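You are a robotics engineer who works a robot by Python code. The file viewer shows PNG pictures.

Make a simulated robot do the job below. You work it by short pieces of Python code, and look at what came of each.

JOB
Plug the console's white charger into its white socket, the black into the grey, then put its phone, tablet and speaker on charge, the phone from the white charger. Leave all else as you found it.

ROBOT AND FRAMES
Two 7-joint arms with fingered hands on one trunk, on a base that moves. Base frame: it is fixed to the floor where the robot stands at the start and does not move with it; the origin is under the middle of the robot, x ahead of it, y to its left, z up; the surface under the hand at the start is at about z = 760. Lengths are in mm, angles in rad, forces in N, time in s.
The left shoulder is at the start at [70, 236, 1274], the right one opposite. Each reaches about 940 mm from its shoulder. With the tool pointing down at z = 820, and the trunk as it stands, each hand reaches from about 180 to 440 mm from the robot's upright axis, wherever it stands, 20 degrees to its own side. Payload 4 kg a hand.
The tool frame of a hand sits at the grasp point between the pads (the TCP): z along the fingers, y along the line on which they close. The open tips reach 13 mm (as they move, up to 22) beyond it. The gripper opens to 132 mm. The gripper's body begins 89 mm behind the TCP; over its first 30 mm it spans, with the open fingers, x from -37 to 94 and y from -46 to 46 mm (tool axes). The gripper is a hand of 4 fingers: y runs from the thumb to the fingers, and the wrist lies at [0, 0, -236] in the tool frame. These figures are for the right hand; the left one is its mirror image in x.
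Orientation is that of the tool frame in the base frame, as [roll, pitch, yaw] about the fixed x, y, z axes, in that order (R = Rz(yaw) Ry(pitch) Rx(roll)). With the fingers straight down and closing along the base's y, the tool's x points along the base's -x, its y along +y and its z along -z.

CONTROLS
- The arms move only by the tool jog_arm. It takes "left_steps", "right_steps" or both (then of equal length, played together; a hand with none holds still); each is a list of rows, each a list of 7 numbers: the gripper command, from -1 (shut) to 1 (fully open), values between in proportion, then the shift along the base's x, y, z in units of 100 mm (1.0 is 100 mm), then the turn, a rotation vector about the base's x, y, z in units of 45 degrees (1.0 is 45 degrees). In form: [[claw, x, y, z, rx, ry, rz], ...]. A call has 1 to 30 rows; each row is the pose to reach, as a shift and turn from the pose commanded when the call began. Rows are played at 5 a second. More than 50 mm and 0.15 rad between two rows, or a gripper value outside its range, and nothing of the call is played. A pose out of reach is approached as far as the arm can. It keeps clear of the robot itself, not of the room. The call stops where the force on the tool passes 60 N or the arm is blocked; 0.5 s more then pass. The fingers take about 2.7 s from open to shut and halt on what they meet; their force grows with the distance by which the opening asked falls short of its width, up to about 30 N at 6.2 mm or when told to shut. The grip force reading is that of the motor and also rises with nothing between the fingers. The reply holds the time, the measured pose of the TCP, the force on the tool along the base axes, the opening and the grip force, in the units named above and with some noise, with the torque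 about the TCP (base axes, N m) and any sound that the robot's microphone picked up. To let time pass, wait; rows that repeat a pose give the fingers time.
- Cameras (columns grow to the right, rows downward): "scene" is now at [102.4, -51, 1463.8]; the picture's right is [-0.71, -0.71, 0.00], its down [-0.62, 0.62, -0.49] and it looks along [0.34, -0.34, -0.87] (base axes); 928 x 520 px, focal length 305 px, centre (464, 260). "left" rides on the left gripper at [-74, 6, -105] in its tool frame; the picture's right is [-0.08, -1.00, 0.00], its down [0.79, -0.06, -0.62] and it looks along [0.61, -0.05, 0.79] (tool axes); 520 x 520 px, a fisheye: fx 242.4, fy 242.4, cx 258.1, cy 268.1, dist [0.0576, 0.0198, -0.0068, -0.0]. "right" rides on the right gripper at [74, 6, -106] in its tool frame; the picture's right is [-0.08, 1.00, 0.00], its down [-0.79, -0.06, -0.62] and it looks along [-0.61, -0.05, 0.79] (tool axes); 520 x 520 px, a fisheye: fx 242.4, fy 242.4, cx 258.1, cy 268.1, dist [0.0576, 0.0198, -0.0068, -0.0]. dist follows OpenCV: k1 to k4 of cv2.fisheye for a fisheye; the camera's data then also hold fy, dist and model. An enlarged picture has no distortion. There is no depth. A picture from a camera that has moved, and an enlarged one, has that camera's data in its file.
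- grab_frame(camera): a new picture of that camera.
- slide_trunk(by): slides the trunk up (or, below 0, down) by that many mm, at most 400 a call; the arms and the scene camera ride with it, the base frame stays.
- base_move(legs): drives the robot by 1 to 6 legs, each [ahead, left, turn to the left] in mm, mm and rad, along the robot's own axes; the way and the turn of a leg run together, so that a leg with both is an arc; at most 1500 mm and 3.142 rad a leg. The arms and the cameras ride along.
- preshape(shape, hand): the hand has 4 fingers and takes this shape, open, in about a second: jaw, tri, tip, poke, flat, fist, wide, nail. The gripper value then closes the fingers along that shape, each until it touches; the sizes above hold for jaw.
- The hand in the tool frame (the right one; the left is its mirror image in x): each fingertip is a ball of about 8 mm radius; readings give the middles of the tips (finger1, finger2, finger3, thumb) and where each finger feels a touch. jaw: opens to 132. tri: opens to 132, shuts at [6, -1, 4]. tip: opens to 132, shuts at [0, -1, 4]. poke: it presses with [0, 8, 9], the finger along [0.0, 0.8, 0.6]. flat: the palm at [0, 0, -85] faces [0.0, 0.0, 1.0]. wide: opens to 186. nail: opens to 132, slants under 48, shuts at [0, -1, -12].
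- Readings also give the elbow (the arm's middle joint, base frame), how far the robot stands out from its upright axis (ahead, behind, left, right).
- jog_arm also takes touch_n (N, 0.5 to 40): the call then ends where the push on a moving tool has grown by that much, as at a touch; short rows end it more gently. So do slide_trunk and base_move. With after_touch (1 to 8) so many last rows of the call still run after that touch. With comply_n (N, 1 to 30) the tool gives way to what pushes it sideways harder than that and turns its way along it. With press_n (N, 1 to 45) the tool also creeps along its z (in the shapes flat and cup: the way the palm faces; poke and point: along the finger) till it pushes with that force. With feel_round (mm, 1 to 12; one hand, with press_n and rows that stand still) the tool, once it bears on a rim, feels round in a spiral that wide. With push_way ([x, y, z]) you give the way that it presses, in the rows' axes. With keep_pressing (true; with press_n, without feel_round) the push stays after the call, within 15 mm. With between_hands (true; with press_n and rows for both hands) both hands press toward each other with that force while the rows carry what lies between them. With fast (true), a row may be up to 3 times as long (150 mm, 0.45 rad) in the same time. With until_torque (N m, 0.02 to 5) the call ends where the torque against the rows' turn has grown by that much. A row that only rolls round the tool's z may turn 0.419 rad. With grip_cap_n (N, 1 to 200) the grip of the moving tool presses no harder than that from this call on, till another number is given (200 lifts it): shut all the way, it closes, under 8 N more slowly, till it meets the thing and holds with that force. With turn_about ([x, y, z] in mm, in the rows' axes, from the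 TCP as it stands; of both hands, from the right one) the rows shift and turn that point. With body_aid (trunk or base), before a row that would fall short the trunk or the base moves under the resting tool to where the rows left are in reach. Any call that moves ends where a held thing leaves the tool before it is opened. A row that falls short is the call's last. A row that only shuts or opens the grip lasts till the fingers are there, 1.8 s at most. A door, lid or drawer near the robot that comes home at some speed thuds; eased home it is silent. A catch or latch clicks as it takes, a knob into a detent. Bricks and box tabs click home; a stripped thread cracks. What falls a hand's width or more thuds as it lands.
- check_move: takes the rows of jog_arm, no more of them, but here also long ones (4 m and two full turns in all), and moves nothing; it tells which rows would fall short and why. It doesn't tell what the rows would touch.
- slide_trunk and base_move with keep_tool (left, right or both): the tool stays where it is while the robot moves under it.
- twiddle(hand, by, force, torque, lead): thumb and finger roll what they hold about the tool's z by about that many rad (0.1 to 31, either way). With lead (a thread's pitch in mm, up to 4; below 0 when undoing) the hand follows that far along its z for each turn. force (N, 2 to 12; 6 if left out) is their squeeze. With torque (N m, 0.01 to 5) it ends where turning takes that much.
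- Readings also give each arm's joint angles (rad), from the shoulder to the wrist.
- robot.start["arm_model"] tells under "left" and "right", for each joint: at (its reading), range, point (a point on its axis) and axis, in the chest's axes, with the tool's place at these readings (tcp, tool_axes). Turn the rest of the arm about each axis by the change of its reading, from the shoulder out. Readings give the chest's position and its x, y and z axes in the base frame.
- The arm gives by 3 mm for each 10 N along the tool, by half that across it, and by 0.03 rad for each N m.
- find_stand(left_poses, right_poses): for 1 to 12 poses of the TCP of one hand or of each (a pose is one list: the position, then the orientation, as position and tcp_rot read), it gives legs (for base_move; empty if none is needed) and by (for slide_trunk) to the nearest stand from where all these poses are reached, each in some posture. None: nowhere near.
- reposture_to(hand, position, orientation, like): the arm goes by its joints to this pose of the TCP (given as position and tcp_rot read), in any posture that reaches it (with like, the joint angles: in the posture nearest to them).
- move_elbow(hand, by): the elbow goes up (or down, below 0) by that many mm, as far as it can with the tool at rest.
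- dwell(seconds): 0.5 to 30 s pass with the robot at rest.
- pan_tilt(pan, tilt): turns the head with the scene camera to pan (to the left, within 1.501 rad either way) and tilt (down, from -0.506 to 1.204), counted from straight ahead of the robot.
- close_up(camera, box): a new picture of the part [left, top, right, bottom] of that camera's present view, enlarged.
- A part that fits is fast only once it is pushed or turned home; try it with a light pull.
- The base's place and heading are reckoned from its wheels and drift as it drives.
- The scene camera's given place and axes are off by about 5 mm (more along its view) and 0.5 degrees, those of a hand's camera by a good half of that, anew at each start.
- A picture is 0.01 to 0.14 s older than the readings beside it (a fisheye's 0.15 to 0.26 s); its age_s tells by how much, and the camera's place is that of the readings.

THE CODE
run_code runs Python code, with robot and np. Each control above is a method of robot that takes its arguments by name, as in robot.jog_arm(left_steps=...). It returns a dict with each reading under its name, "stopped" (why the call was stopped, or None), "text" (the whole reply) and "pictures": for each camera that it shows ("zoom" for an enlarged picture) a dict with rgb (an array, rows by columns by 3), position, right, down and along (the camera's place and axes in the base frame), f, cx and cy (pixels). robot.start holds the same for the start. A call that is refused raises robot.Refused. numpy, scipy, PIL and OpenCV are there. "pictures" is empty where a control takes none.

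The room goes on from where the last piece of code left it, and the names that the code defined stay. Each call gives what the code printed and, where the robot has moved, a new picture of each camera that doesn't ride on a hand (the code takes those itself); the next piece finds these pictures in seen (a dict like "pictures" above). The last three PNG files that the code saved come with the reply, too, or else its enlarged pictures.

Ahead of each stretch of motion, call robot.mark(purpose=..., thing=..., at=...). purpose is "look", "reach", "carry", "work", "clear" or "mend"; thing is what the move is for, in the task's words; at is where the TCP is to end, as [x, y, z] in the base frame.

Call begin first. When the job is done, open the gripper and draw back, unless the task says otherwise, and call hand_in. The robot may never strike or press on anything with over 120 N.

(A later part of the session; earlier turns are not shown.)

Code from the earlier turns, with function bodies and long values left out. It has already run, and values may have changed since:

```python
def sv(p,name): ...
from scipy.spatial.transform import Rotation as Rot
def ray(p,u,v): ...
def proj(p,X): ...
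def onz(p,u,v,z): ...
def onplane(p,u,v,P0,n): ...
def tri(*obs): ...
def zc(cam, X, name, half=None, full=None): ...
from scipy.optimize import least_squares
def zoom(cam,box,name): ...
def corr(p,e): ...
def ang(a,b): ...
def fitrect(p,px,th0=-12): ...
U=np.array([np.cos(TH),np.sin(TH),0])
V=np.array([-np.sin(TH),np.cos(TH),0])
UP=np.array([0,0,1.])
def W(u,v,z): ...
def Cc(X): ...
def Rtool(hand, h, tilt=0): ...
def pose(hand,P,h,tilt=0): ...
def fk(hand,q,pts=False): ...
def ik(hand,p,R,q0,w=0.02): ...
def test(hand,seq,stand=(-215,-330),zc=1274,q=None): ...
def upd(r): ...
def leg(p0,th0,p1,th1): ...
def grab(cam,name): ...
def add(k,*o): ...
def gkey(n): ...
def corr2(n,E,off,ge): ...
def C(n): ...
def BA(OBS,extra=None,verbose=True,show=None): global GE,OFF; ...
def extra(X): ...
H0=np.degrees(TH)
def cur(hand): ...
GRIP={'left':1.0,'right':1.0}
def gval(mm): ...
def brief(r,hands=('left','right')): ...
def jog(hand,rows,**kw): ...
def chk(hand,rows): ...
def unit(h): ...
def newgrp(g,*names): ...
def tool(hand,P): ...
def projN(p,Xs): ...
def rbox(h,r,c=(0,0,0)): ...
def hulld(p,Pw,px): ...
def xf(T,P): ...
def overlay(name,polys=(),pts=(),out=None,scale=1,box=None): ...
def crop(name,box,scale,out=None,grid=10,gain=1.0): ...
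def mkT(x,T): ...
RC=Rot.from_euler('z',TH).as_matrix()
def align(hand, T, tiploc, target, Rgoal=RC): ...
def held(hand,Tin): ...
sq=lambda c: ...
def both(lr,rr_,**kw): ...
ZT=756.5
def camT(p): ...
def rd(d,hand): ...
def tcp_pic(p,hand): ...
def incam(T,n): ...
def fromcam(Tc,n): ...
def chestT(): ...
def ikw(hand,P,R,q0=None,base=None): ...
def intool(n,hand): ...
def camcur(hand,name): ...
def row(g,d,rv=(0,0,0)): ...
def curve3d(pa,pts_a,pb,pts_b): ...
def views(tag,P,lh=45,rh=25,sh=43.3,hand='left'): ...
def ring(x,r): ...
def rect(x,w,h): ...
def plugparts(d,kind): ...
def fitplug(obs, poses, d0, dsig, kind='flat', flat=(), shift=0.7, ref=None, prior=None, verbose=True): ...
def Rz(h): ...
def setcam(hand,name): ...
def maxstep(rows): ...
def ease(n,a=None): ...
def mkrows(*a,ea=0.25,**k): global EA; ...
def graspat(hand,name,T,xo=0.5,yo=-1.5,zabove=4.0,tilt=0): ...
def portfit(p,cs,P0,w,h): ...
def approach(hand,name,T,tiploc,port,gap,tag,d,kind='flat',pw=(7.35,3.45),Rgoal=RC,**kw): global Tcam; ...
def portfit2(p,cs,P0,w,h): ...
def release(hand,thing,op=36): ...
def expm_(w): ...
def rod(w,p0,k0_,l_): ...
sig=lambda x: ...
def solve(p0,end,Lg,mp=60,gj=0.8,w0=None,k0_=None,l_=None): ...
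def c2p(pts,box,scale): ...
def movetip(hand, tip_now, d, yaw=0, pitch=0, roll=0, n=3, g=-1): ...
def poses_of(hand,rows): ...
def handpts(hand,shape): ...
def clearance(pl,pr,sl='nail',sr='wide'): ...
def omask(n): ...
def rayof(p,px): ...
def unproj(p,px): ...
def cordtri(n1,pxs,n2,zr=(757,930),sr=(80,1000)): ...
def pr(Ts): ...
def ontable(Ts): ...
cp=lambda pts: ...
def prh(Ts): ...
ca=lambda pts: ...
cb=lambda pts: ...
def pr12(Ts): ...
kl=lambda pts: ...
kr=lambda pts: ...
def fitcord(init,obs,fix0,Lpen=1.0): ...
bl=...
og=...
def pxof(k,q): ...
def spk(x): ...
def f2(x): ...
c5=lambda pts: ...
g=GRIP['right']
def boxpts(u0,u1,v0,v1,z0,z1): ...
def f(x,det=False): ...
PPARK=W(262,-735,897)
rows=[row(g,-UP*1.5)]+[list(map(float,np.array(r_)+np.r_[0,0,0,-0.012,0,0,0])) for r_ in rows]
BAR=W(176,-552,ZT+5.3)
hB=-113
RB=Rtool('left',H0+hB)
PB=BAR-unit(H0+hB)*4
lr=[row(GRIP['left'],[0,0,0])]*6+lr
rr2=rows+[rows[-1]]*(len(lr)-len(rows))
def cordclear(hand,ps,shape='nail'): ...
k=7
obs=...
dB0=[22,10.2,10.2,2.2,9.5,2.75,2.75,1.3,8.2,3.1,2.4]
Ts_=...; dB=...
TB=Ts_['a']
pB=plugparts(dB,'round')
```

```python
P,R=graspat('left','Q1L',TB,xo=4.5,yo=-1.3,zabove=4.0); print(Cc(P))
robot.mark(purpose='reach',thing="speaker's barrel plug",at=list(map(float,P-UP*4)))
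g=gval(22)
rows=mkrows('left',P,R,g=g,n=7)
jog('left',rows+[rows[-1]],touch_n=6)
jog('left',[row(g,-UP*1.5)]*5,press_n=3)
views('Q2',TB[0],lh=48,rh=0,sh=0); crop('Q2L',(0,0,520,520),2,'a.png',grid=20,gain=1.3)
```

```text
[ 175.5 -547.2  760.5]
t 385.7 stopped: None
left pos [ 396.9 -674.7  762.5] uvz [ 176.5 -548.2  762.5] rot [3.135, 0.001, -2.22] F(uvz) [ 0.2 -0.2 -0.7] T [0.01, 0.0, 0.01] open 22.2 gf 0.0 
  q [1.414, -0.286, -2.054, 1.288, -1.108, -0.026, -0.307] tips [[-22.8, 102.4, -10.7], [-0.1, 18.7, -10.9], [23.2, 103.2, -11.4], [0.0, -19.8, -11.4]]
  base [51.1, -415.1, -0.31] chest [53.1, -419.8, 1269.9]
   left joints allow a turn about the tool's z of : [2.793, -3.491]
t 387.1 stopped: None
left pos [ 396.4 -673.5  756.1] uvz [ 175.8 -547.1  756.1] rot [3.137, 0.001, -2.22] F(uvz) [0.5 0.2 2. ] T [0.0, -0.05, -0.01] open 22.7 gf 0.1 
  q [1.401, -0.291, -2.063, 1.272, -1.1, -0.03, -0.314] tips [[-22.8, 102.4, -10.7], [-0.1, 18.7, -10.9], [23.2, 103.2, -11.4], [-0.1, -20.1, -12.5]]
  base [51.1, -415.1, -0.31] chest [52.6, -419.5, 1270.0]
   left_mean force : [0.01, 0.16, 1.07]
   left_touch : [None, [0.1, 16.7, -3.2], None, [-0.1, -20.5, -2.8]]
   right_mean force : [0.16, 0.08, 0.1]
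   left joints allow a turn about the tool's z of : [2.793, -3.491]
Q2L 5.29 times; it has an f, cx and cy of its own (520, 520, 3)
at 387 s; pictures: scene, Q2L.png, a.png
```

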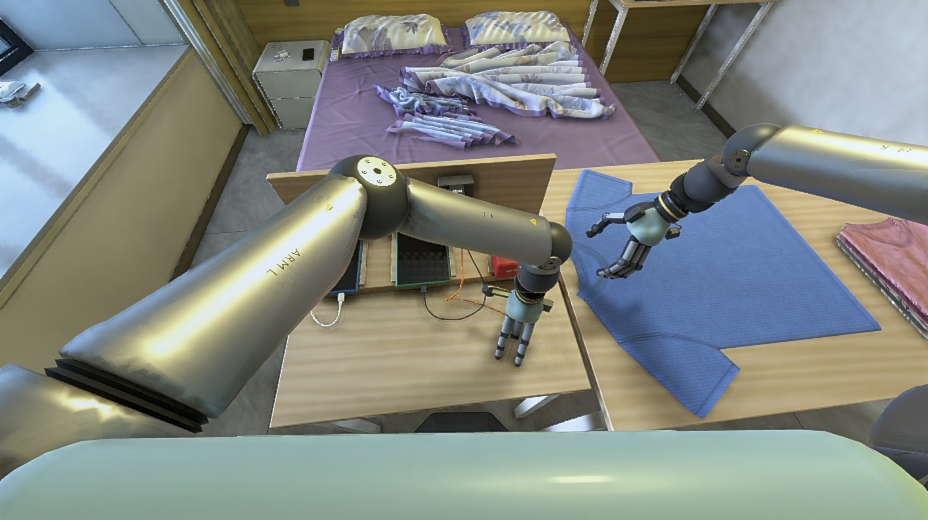

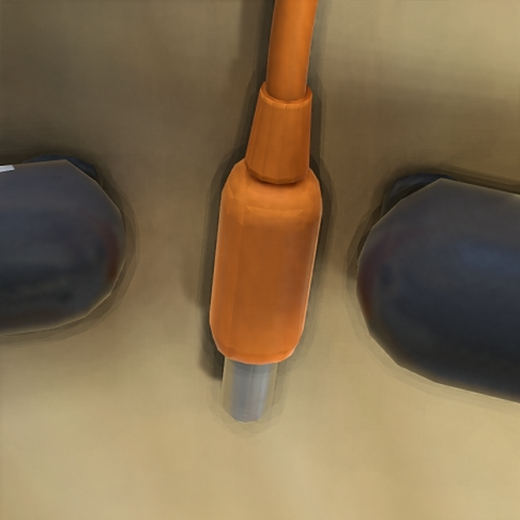

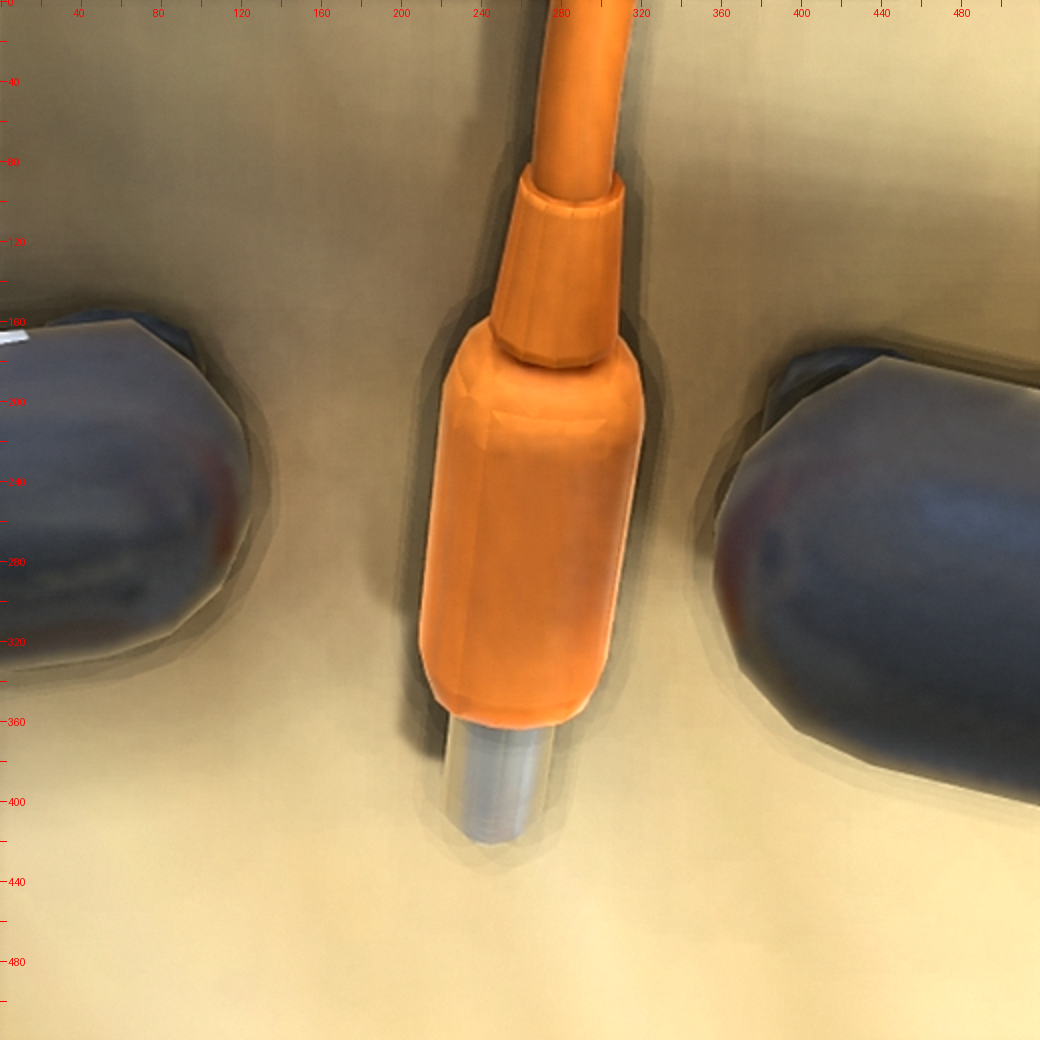

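```python
p,R=cur('left'); hdg=unit(H0-115.3)
dd=-R[:,1]*1.8-hdg*1.3
jog('left',[row(gval(19),dd*0.7),row(gval(16),dd),row(-1,dd),row(-1,dd),row(-1,dd)],grip_cap_n=5,press_n=3)
jog('left',[row(-1,[0,0,0])]*3,grip_cap_n=12,press_n=4)
views('Q3',TB[0],lh=48,rh=0,sh=0); crop('Q3L',(0,0,520,520),2,'a.png',grid=20,gain=1.3)
robot.mark(purpose='carry',thing="speaker's barrel plug",at=list(map(float,W(250,-547,805))))
jog('left',[row(-1,UP*d) for d in (4,10,17,25,25)])
views('Q4',TB[0]+UP*25,lh=48,rh=30,sh=0); crop('Q4L',(0,0,520,520),2,'b.png',grid=20,gain=1.3); crop('Q4R',(0,0,520,520),2,'c.png',grid=20,gain=1.3)
```

```text
t 388.2 stopped: stopped in row 3 (left hand): the held thing left the tool; the commanded pose is now the measured one
left pos [ 395.5 -674.2  757.6] uvz [ 175.1 -548.   757.6] rot [3.114, -0.001, -2.221] F(uvz) [-2.1  1.1  5.1] T [0.29, 0.35, -0.01] open 13.3 gf 5.1 
  q [1.401, -0.295, -2.061, 1.253, -1.11, 0.0, -0.33] tips [[-23.4, 95.4, -6.4], [0.6, 12.4, -12.5], [22.8, 94.8, -6.4], [0.6, -15.9, -13.9]]
  base [51.0, -415.1, -0.31] chest [53.4, -418.4, 1269.9]
   left_touch : [[-22.3, 94.8, 0.1], None, [23.3, 95.5, -0.2], None]
   left joints allow a turn about the tool's z of : [2.793, -3.491]
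   stopped in row 3 (left hand) : the held thing left the tool; the commanded pose is now the measured one
t 389.4 stopped: None
left pos [ 396.5 -673.4  759.7] uvz [ 175.9 -547.   759.7] rot [3.107, -0.002, -2.22] F(uvz) [-2.   1.3  6. ] T [0.34, 0.51, 0.03] open 5.6 gf 11.7 
  q [1.405, -0.297, -2.058, 1.25, -1.114, 0.01, -0.332] tips [[-23.6, 91.1, -2.7], [-0.3, 8.6, -11.7], [23.1, 91.0, -3.6], [-0.2, -11.9, -13.2]]
  base [51.1, -415.1, -0.31] chest [53.1, -418.1, 1269.9]
   left_mean force : [-1.62, 1.56, 6.04]
   left_touch : [[-22.7, 89.7, 3.2], [-0.1, 4.3, -7.6], [22.8, 90.3, 3.4], [-1.0, -6.2, -8.4]]
   right_mean force : [0.18, -0.06, -0.1]
   left joints allow a turn about the tool's z of : [2.793, -3.491]
Q3L 5.29 times; it has an f, cx and cy of its own (520, 520, 3)
t 390.6 stopped: None
left pos [ 397.3 -673.9  782.4] uvz [ 176.8 -547.3  782.4] rot [3.13, -0.001, -2.22] F(uvz) [-0.5  0.3 -0.6] T [0.02, 0.04, 0.03] open 5.6 gf 11.8 
  q [1.415, -0.26, -1.976, 1.307, -1.183, -0.045, -0.325] tips [[-22.8, 78.6, 3.6], [-0.3, 8.6, -11.7], [23.2, 78.8, 3.5], [-0.2, -11.9, -13.2]]
  base [51.1, -415.1, -0.31] chest [53.1, -419.6, 1269.8]
   left_touch : [None, [-0.4, 4.0, -8.5], None, [0.5, -6.1, -8.1]]
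   left joints allow a turn about the tool's z of : [2.793, -3.491]
Q4L 5.29 times; it has an f, cx and cy of its own (520, 520, 3)
Q4R 7.86 times; it has an f, cx and cy of its own (520, 520, 3)
at 391 s; pictures: scene, Q4R.png, b.png, c.png
```

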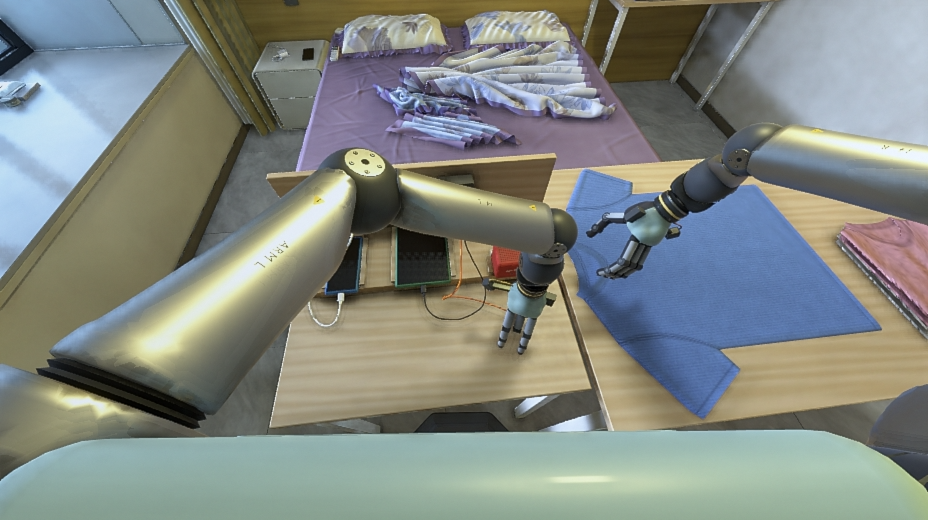

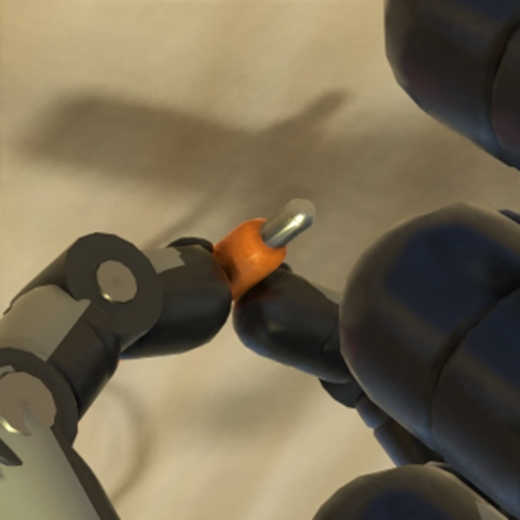

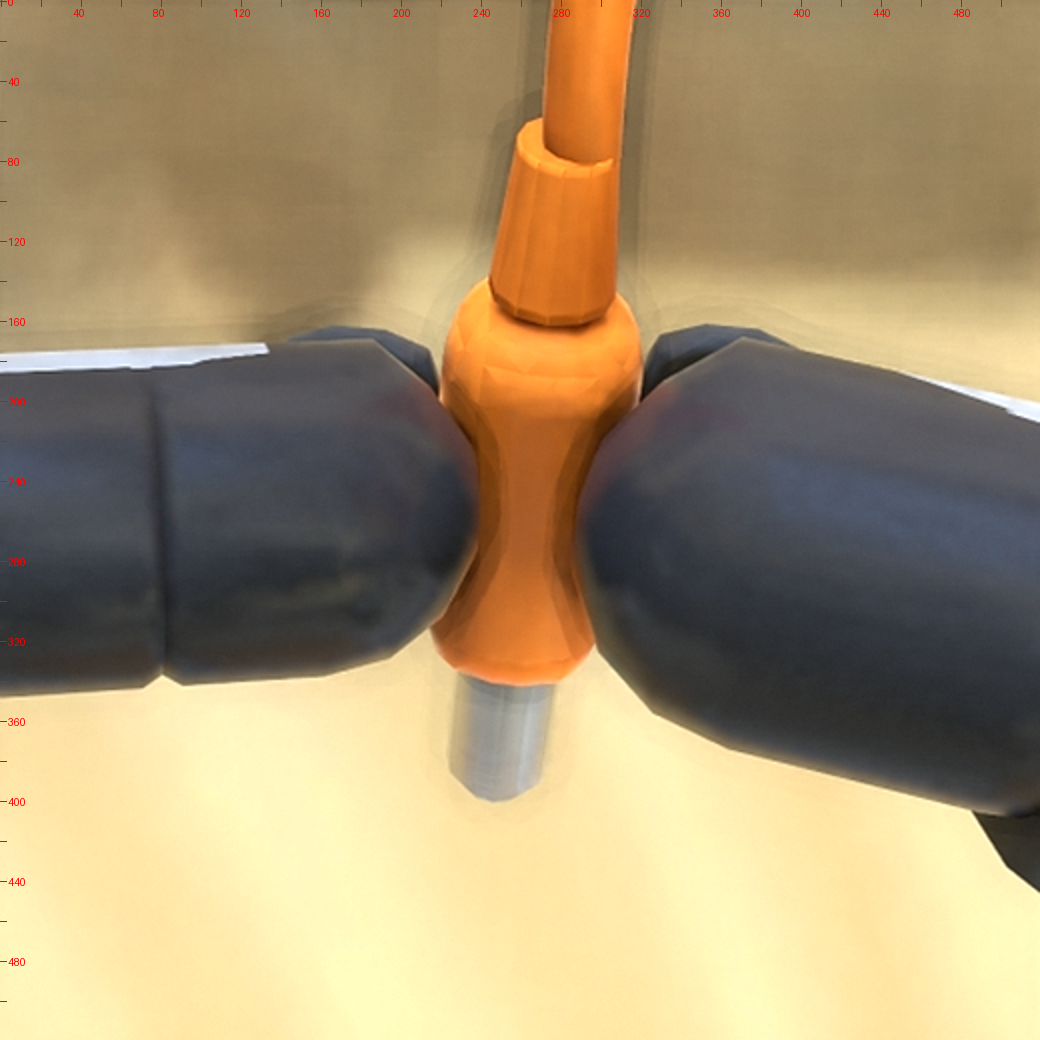

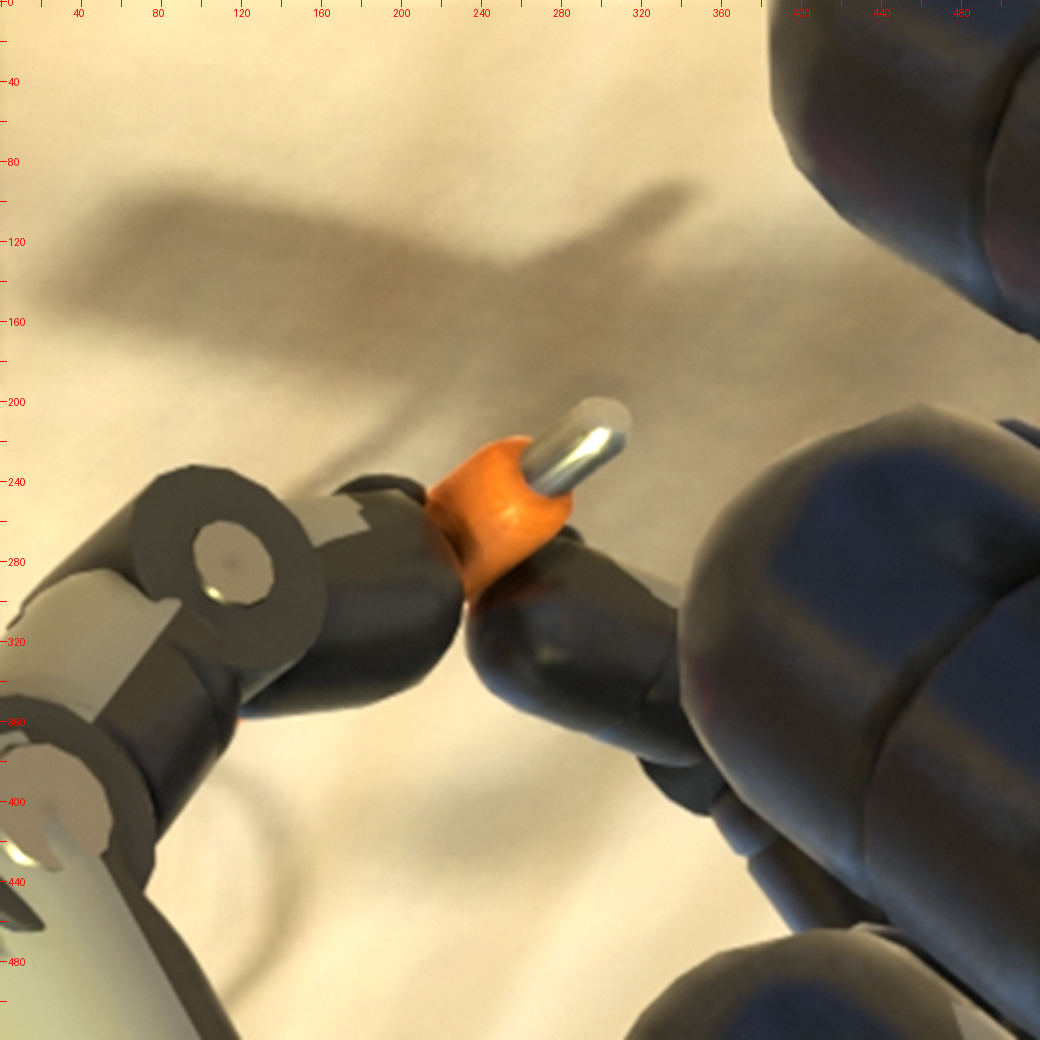

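```python
obs={'Q4L':('a',{'B':cp([(486,281),(460,305),(446,335),(440,390),(432,635),(446,662),(470,677),(515,685),(562,683),(583,668),(595,645),(643,385),(639,325),(622,298)]),
 'M':cp([(454,690),(448,755),(456,778),(495,802),(528,792),(543,775),(553,695)]),
 'S':cp([(540,118),(520,133),(505,200),(490,282),(618,200),(616,290),(570,326)])}),
 'Q4R':('a',{'B':cp([(432,490),(465,464),(495,441),(525,436),(572,505),(566,525),(520,559),(480,590)]),
 'M':cp([(535,440),(560,418),(590,397),(615,399),(630,418),(624,446),(595,470),(570,489)])})}
Ts_,_=fitplug(obs,{'a':(TB[0]+UP*25,TB[1])},dB,[.01]*11,'round',ref='Q4L')
TB4=Ts_['a']; setcam('left','Q4L'); p,R=cur('left'); print(Cc(p),'in tool',R.T@(TB4[0]-p),R.T@TB4[1][:,0])
overlay('Q4L',[xf(TB4,pB[k]) for k in pB],[],out='a.png',scale=2)
```

```text
dims [22.5  9.6 10.2  3.1  8.8  2.7  2.8  1.   8.5  2.9  2.3]
shifts {('left', 'gQ4'): [-0.0, -0.0, 0.0], ('right', 'gQ4'): [2.0, 0.1, -0.1]}
{'Q4LB': [-1.0, 1.4, -0.2, 0.3, 0.6, 0.8, -0.7, -2.5, 1.5, 2.3, -0.5, 0.1, 1.3, -0.6], 'Q4LM': [-0.4, -0.5, -0.3, 0.4, 0.0, -0.7, -2.2], 'Q4LS': [-1.9, -0.2, 0.7, 0.2, -0.2, 0.7, -1.9], 'Q4RB': [0.5, 0.1, 0.2, -0.1, -0.2, 1.5, 0.1, 0.2], 'Q4RM': [-0.9, -0.2, -0.5, 0.2, -0.2, -1.0, -0.5, -0.7]}
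a [ 175.3 -551.4  785.2] rpy [   7.2    0.4 -115.3] tip [ 166.7 -569.5  785. ] sd [0.2 0.3 0.4] [2.8 3.8 0.1]
[ 176.  -548.2  781.9] in tool [ 3.2 -0.8 -3.3] [ 1. -0.  0.]
at 391 s; pictures: a.png
```

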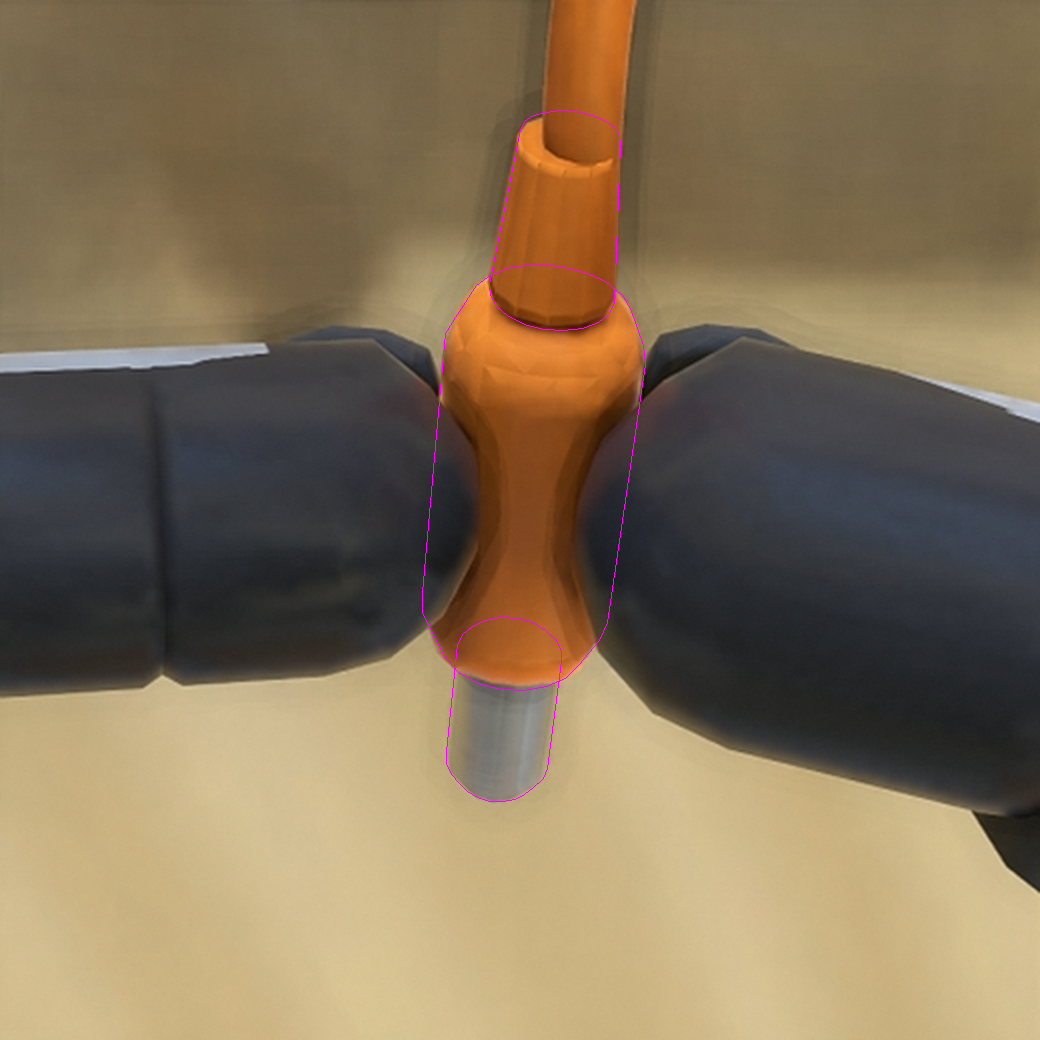

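```python
tipB=[dB[0]/2+dB[4],0,0]
JACK=W(277.3,-546.7,810.0)
x_=TB4[1][:,0]; hb=np.degrees(np.arctan2(x_[1],x_[0])); TBn=(TB4[0],Rot.from_euler('z',hb,degrees=True).as_matrix())
P,Rg=align('left',TBn,tipB,JACK-U*15+UP*0.5); print(Cc(P),Rot.from_matrix(RC.T@Rg).as_euler('xyz',degrees=True))
rows=mkrows('left',P,Rg,via=[W(186,-556,797),W(215,-560,806)],g=-1,n=22,dyaw=H0-hb,rspan=(0,0.8))
print(maxstep(rows)); ps=poses_of('left',rows); print(cordclear('left',ps)); print(clearance(ps,[cur('right')]*len(rows)))
chk('left',rows)
```

```text
[ 239.1 -547.5  807.2] [179.4  -0.   -0.1]
(np.float64(5.157222429816155), 0.15250082392422856)
[41. 44. 48. 53. 60. 68. 62. 55. 49. 43. 37. 32. 28. 24. 22. 22. 19. 17. 15. 13. 12. 12.]
[ 98.  96.  94.  92.  91.  92.  95. 100. 104.  98.  93.  91.  93.  96.  95.  98. 100. 103. 105. 107. 108. 109.]
every row is in reach
left fingertips at the last pose, as now bent (base frame): [[421.0, -759.0, 804.0], [458.0, -696.0, 820.0], [466.0, -768.0, 804.0], [462.0, -675.0, 821.0]]
at 391 s; pictures: scene
```

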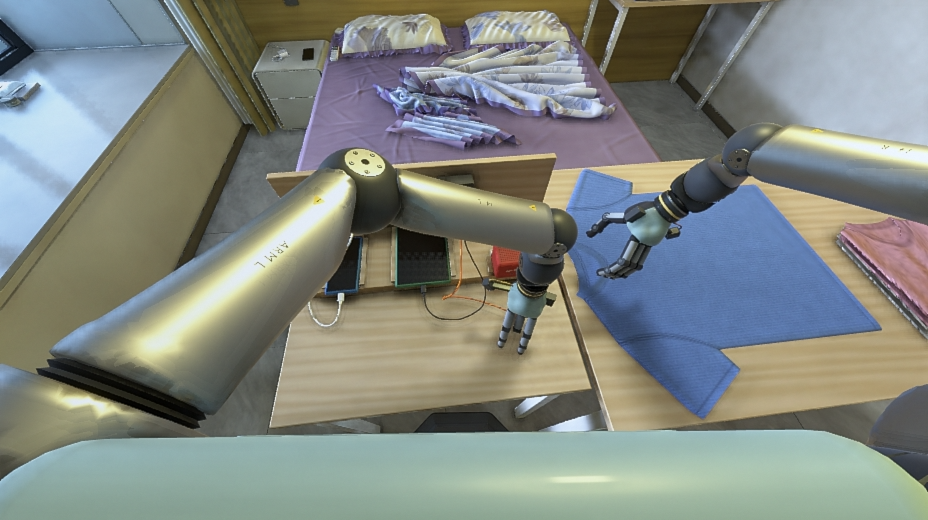

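```python
rows=mkrows('left',P,Rg,via=[W(186,-556,797),W(215,-560,806)],g=-1,n=24,dyaw=H0-hb,rspan=(0,0.8))
robot.mark(purpose='carry',thing="speaker's barrel plug",at=list(map(float,P)))
jog('left',rows+[rows[-1]]*2)
views('Q5',JACK-U*20,lh=55,rh=30,sh=43.3); crop('Q5L',(0,0,520,520),2,'b.png',grid=20,gain=1.3); crop('Q5R',(0,0,520,520),2,'c.png',grid=20,gain=1.3)
```

```text
t 396.0 stopped: None
left pos [ 458.3 -686.7  807.1] uvz [ 239.1 -547.3  807.1] rot [3.138, 0.001, -0.212] F(uvz) [ 0.2 -0.2  0.4] T [-0.04, 0.01, 0.0] open 5.5 gf 12.1 
  q [1.351, -0.216, -1.773, 1.119, -1.33, -0.127, 1.436] tips [[-22.8, 78.6, 3.6], [-0.3, 8.6, -11.7], [23.2, 78.8, 3.5], [-0.2, -11.9, -13.2]]
  base [51.1, -415.1, -0.31] chest [53.6, -419.0, 1269.2]
   left_mean force : [0.02, -0.16, 0.16]
   left_touch : [None, [-0.2, 4.3, -8.1], None, [-1.5, -6.8, -7.5]]
   right_mean force : [-0.42, 0.13, 0.26]
   left joints allow a turn about the tool's z of : [4.887, -1.571]
Q5L 4.53 times; it has an f, cx and cy of its own (520, 520, 3)
Q5R 8.00 times; it has an f, cx and cy of its own (520, 520, 3)
Q5S 5.99 times; it has an f, cx and cy of its own (520, 928, 3)
at 396 s; pictures: scene, Q5S.png, b.png, c.png
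```

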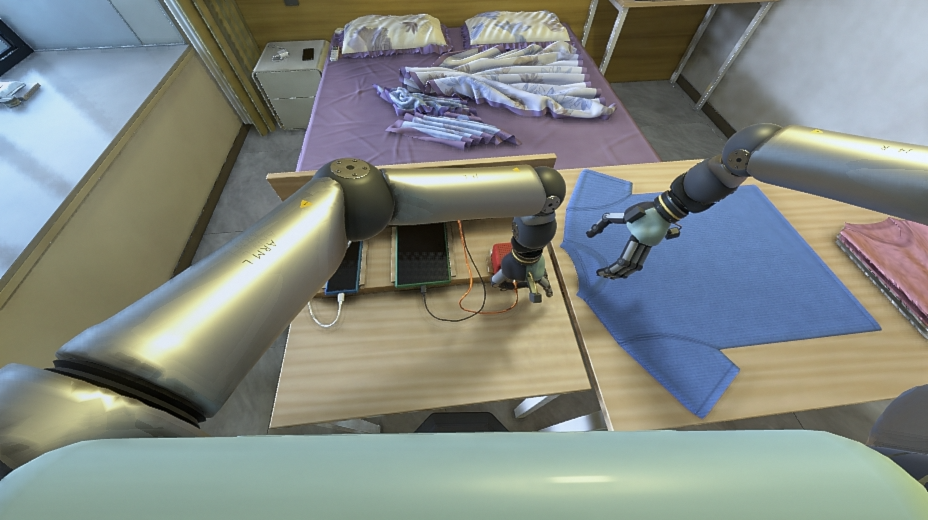

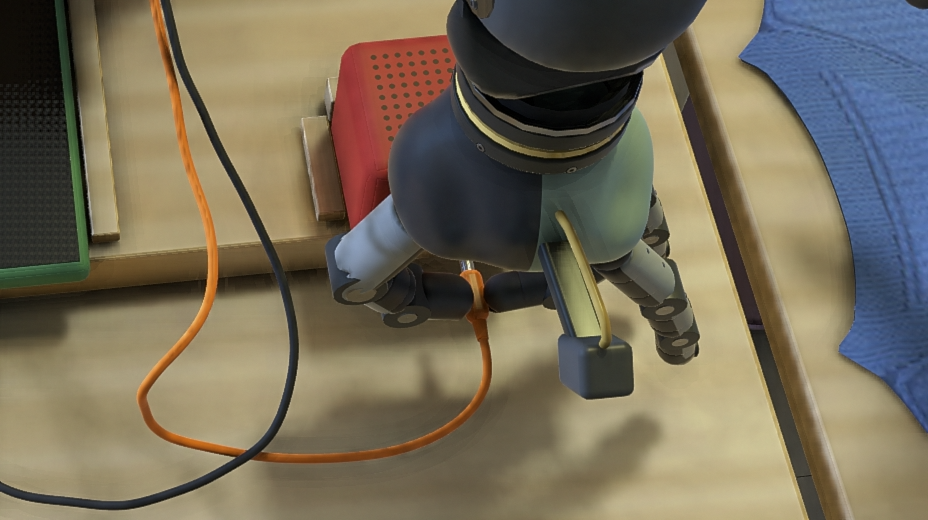

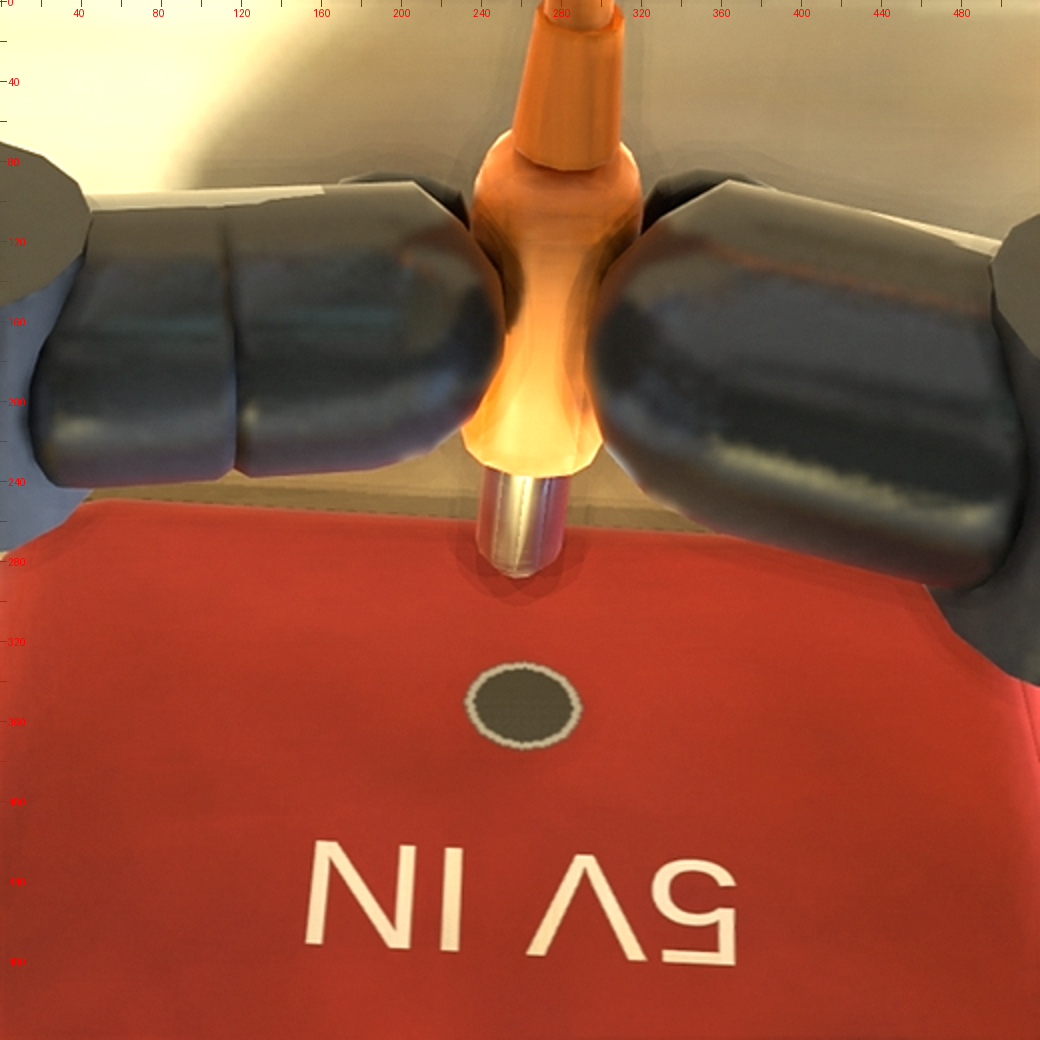

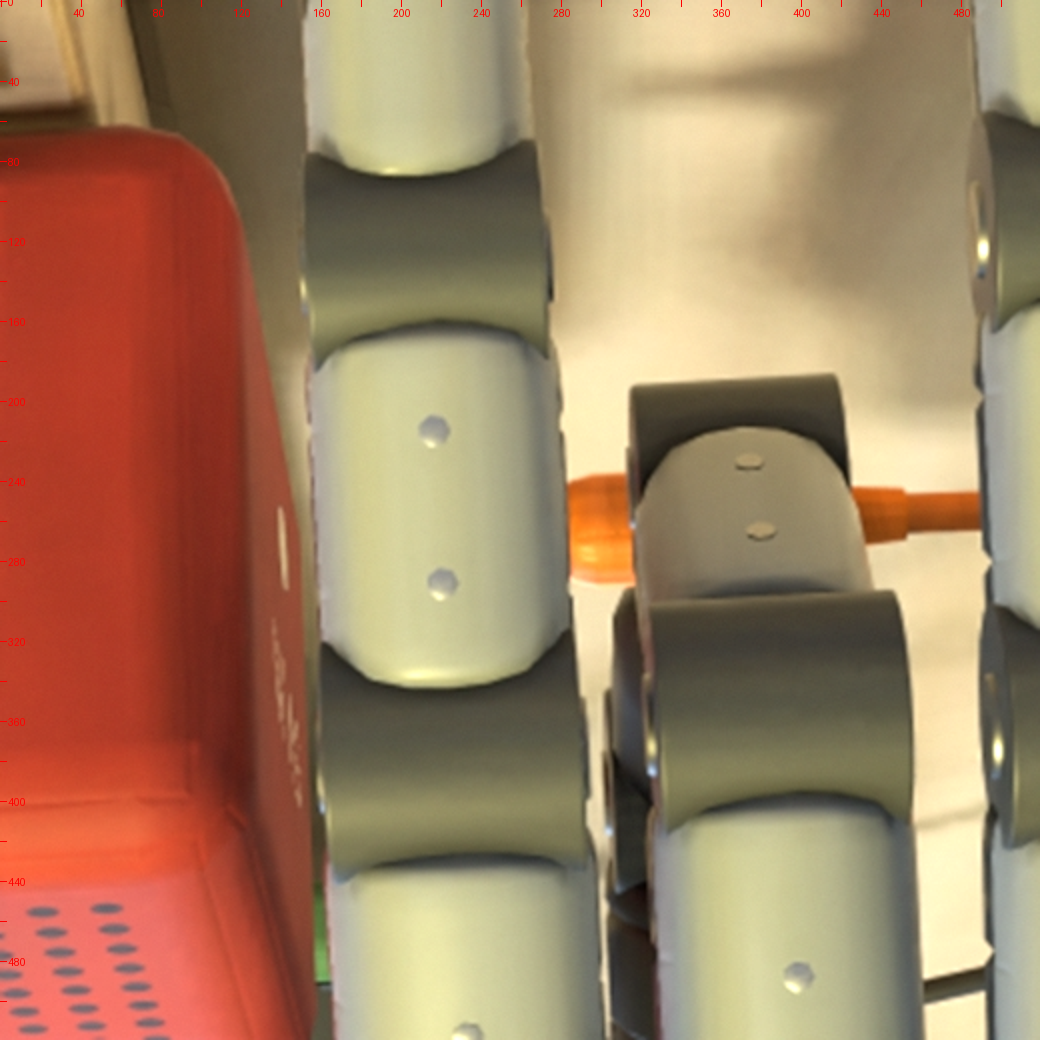

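```python
def jackfit(obs,jobs,T0,J0,ref):
    P={n:C(n) for n in obs}; others=[n for n in obs if n!=ref]
    ringp=lambda r_:np.array([V*np.cos(a)*r_+UP*np.sin(a)*r_ for a in np.linspace(0,2*np.pi,48,endpoint=False)])
    def un(x):
        T=(T0[0]+x[:3],Rot.from_rotvec(UP*x[3]*.03+V*x[4]*.03).as_matrix()@T0[1]); sh={ref:np.zeros(3)}
        for i,n in enumerate(others): sh[n]=x[9+3*i:12+3*i]
        return T,J0+x[5:8],3.9+x[8],sh
    def f(x,det=False):
        T,J,rj,sh=un(x); r=[]
        for n,o in obs.items():
            for part,px in o.items(): r.append(hulld(P[n],xf(T,pB[part])+sh[n],px))
        for n,o in jobs.items():
            r.append(hulld(P[n],J+ringp(rj)+sh[n],o) if len(o)>1 else proj(P[n],J+sh[n])-np.array(o[0]))
        r+=[x[9:]/2,[x[8]/0.5],x[5:8]/4]
        return r if det else np.concatenate(r)
    s=least_squares(f,np.zeros(9+3*len(others)),loss='soft_l1',f_scale=1.5); T,J,rj,sh=un(s.x)
    tip=xf(T,tipB); print([np.round(a,1).tolist() for a in f(s.x,True)])
    print('plug',Cc(T[0]),'rpy',Rot.from_matrix(RC.T@T[1]).as_euler('xyz',degrees=True),'tip',Cc(tip),'jack',Cc(J),'r',rj,'J-tip',RC.T@(J-tip),{n:RC.T@v for n,v in sh.items()})
    return T,J
obs={'Q5L':{'B':cp([(510,130),(487,152),(475,182),(470,225),(461,428),(467,450),(486,466),(528,476),(572,474),(590,464),(604,440),(642,215),(639,170),(622,144)]),
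 'M':cp([(482,478),(476,535),(484,558),(518,578),(547,568),(562,545),(569,485)]),
 'S':cp([(539,10),(526,70),(513,135),(624,25),(622,85),(619,145),(582,170)])},
 'Q5R':{'B':cp([(610,474),(580,478),(605,582),(580,579)]),'S':cp([(870,487),(900,488),(870,544),(900,541),(907,515)])}}
jo={'Q5L':cp([(465,702),(582,710),(524,662),(523,749),(482,673),(564,679),(566,738),(482,733)]),'Q5R':cp([(283,548)])}
TB5,J5=jackfit(obs,jo,(W(242.3,-547,810.5),RC),JACK,'Q5L')
grab('left','lf'); crop('lf',(0,130,300,430),3,'a.png',grid=10,gain=1.4)
```

```text
[[-0.6, 1.1, -0.3, 0.2, -0.2, 2.0, 0.2, -2.5, 0.2, 1.9, -0.2, -0.7, 0.8, -1.0], [-0.3, -0.2, -0.2, 0.4, 0.3, 0.0, -0.5], [-0.7, -0.1, 0.0, -0.2, 0.1, -0.1, -1.5], [0.1, -0.5, -0.8, -1.1], [-0.2, -0.3, 0.1, 0.5, -0.6], [0.4, 0.5, 0.1, -0.3, 0.1, -0.8, 0.2, -0.4], [0.0, -0.1], [1.2, 0.5, -0.4], [0.0], [-0.3, 0.4, -0.1]]
plug [ 240.8 -546.8  810.4] rpy [-0.   0.3 -0.3] tip [ 260.9 -546.9  810.3] jack [ 275.6 -545.3  809.6] r 3.9137121134905977 J-tip [14.8  1.6 -0.6] {'Q5L': array([0., 0., 0.]), 'Q5R': array([ 2.2,  1.5, -0.8])}
at 396 s; pictures: lf.png, a.png
```

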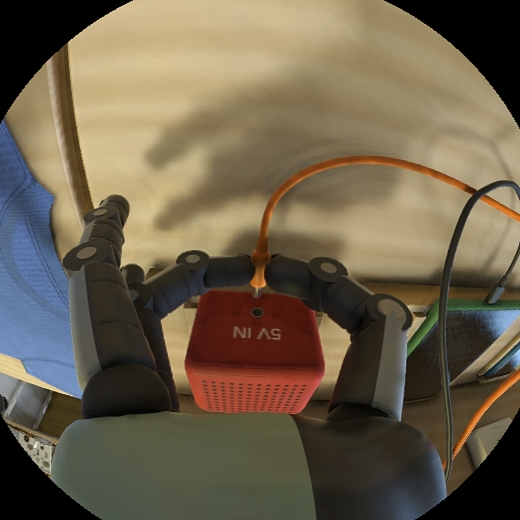

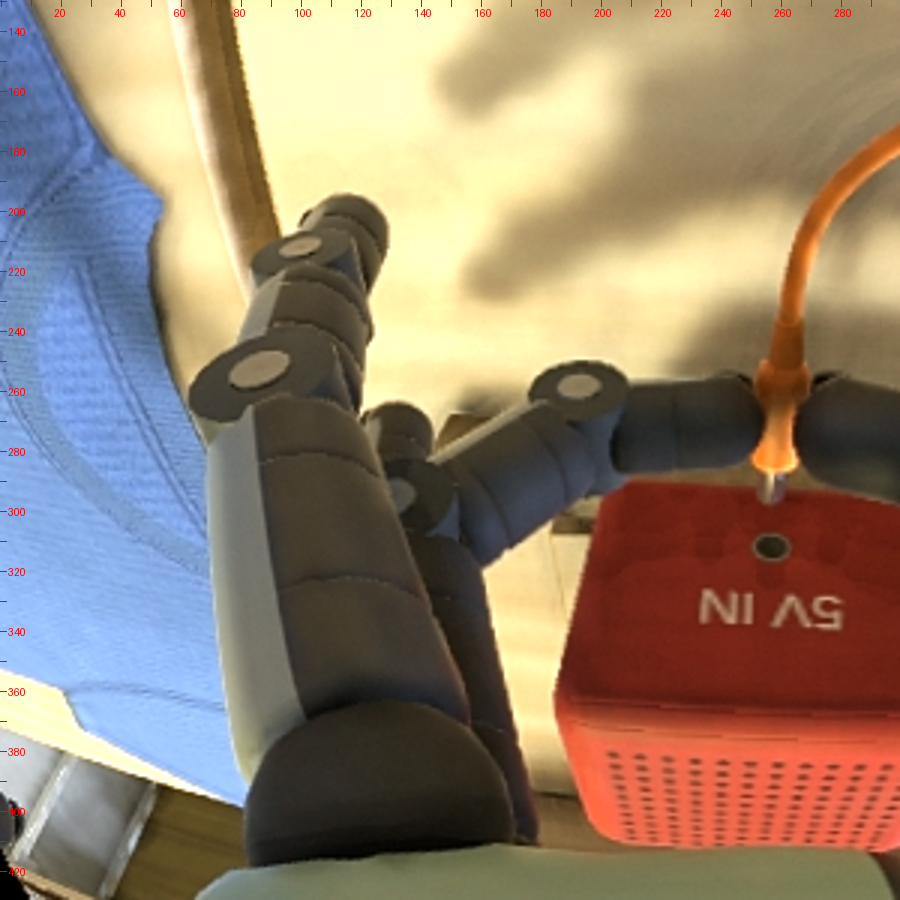

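```python
setcam('left','Q5L'); p,R=cur('left'); tip=xf(TB5,tipB); d=J5-U*2.5-tip
robot.mark(purpose='carry',thing="speaker's barrel plug",at=list(map(float,p+d)))
rows=movetip('left',tip,d,n=4)
jog('left',rows+[rows[-1]]*3,touch_n=4)
views('Q6',J5-U*14,lh=50,rh=30,sh=0); crop('Q6L',(0,0,520,520),2,'b.png',grid=20,gain=1.2); crop('Q6R',(0,0,520,520),2,'c.png',grid=20,gain=1.3)
```

```text
t 397.6 stopped: None
left pos [ 473.4 -687.1  806.7] uvz [ 253.9 -544.5  806.7] rot [3.138, 0.001, -0.212] F(uvz) [0.9 1.4 0. ] T [-0.04, -0.03, -0.02] open 5.5 gf 12.2 
  q [1.356, -0.218, -1.778, 1.072, -1.323, -0.11, 1.393] tips [[-22.8, 78.6, 3.6], [-0.3, 8.6, -11.7], [23.2, 78.8, 3.5], [-0.2, -11.9, -13.2]]
  base [51.1, -415.1, -0.31] chest [53.6, -419.0, 1269.2]
   left_mean force : [-0.12, 0.17, -0.16]
   left_touch : [None, [0.0, 3.9, -8.0], None, [-1.2, -6.0, -8.4]]
   right_mean force : [0.21, 0.08, -0.1]
   left joints allow a turn about the tool's z of : [4.887, -1.745]
Q6L 5.05 times; it has an f, cx and cy of its own (520, 520, 3)
Q6R 8.00 times; it has an f, cx and cy of its own (520, 520, 3)
at 398 s; pictures: scene, Q6R.png, b.png, c.png
```

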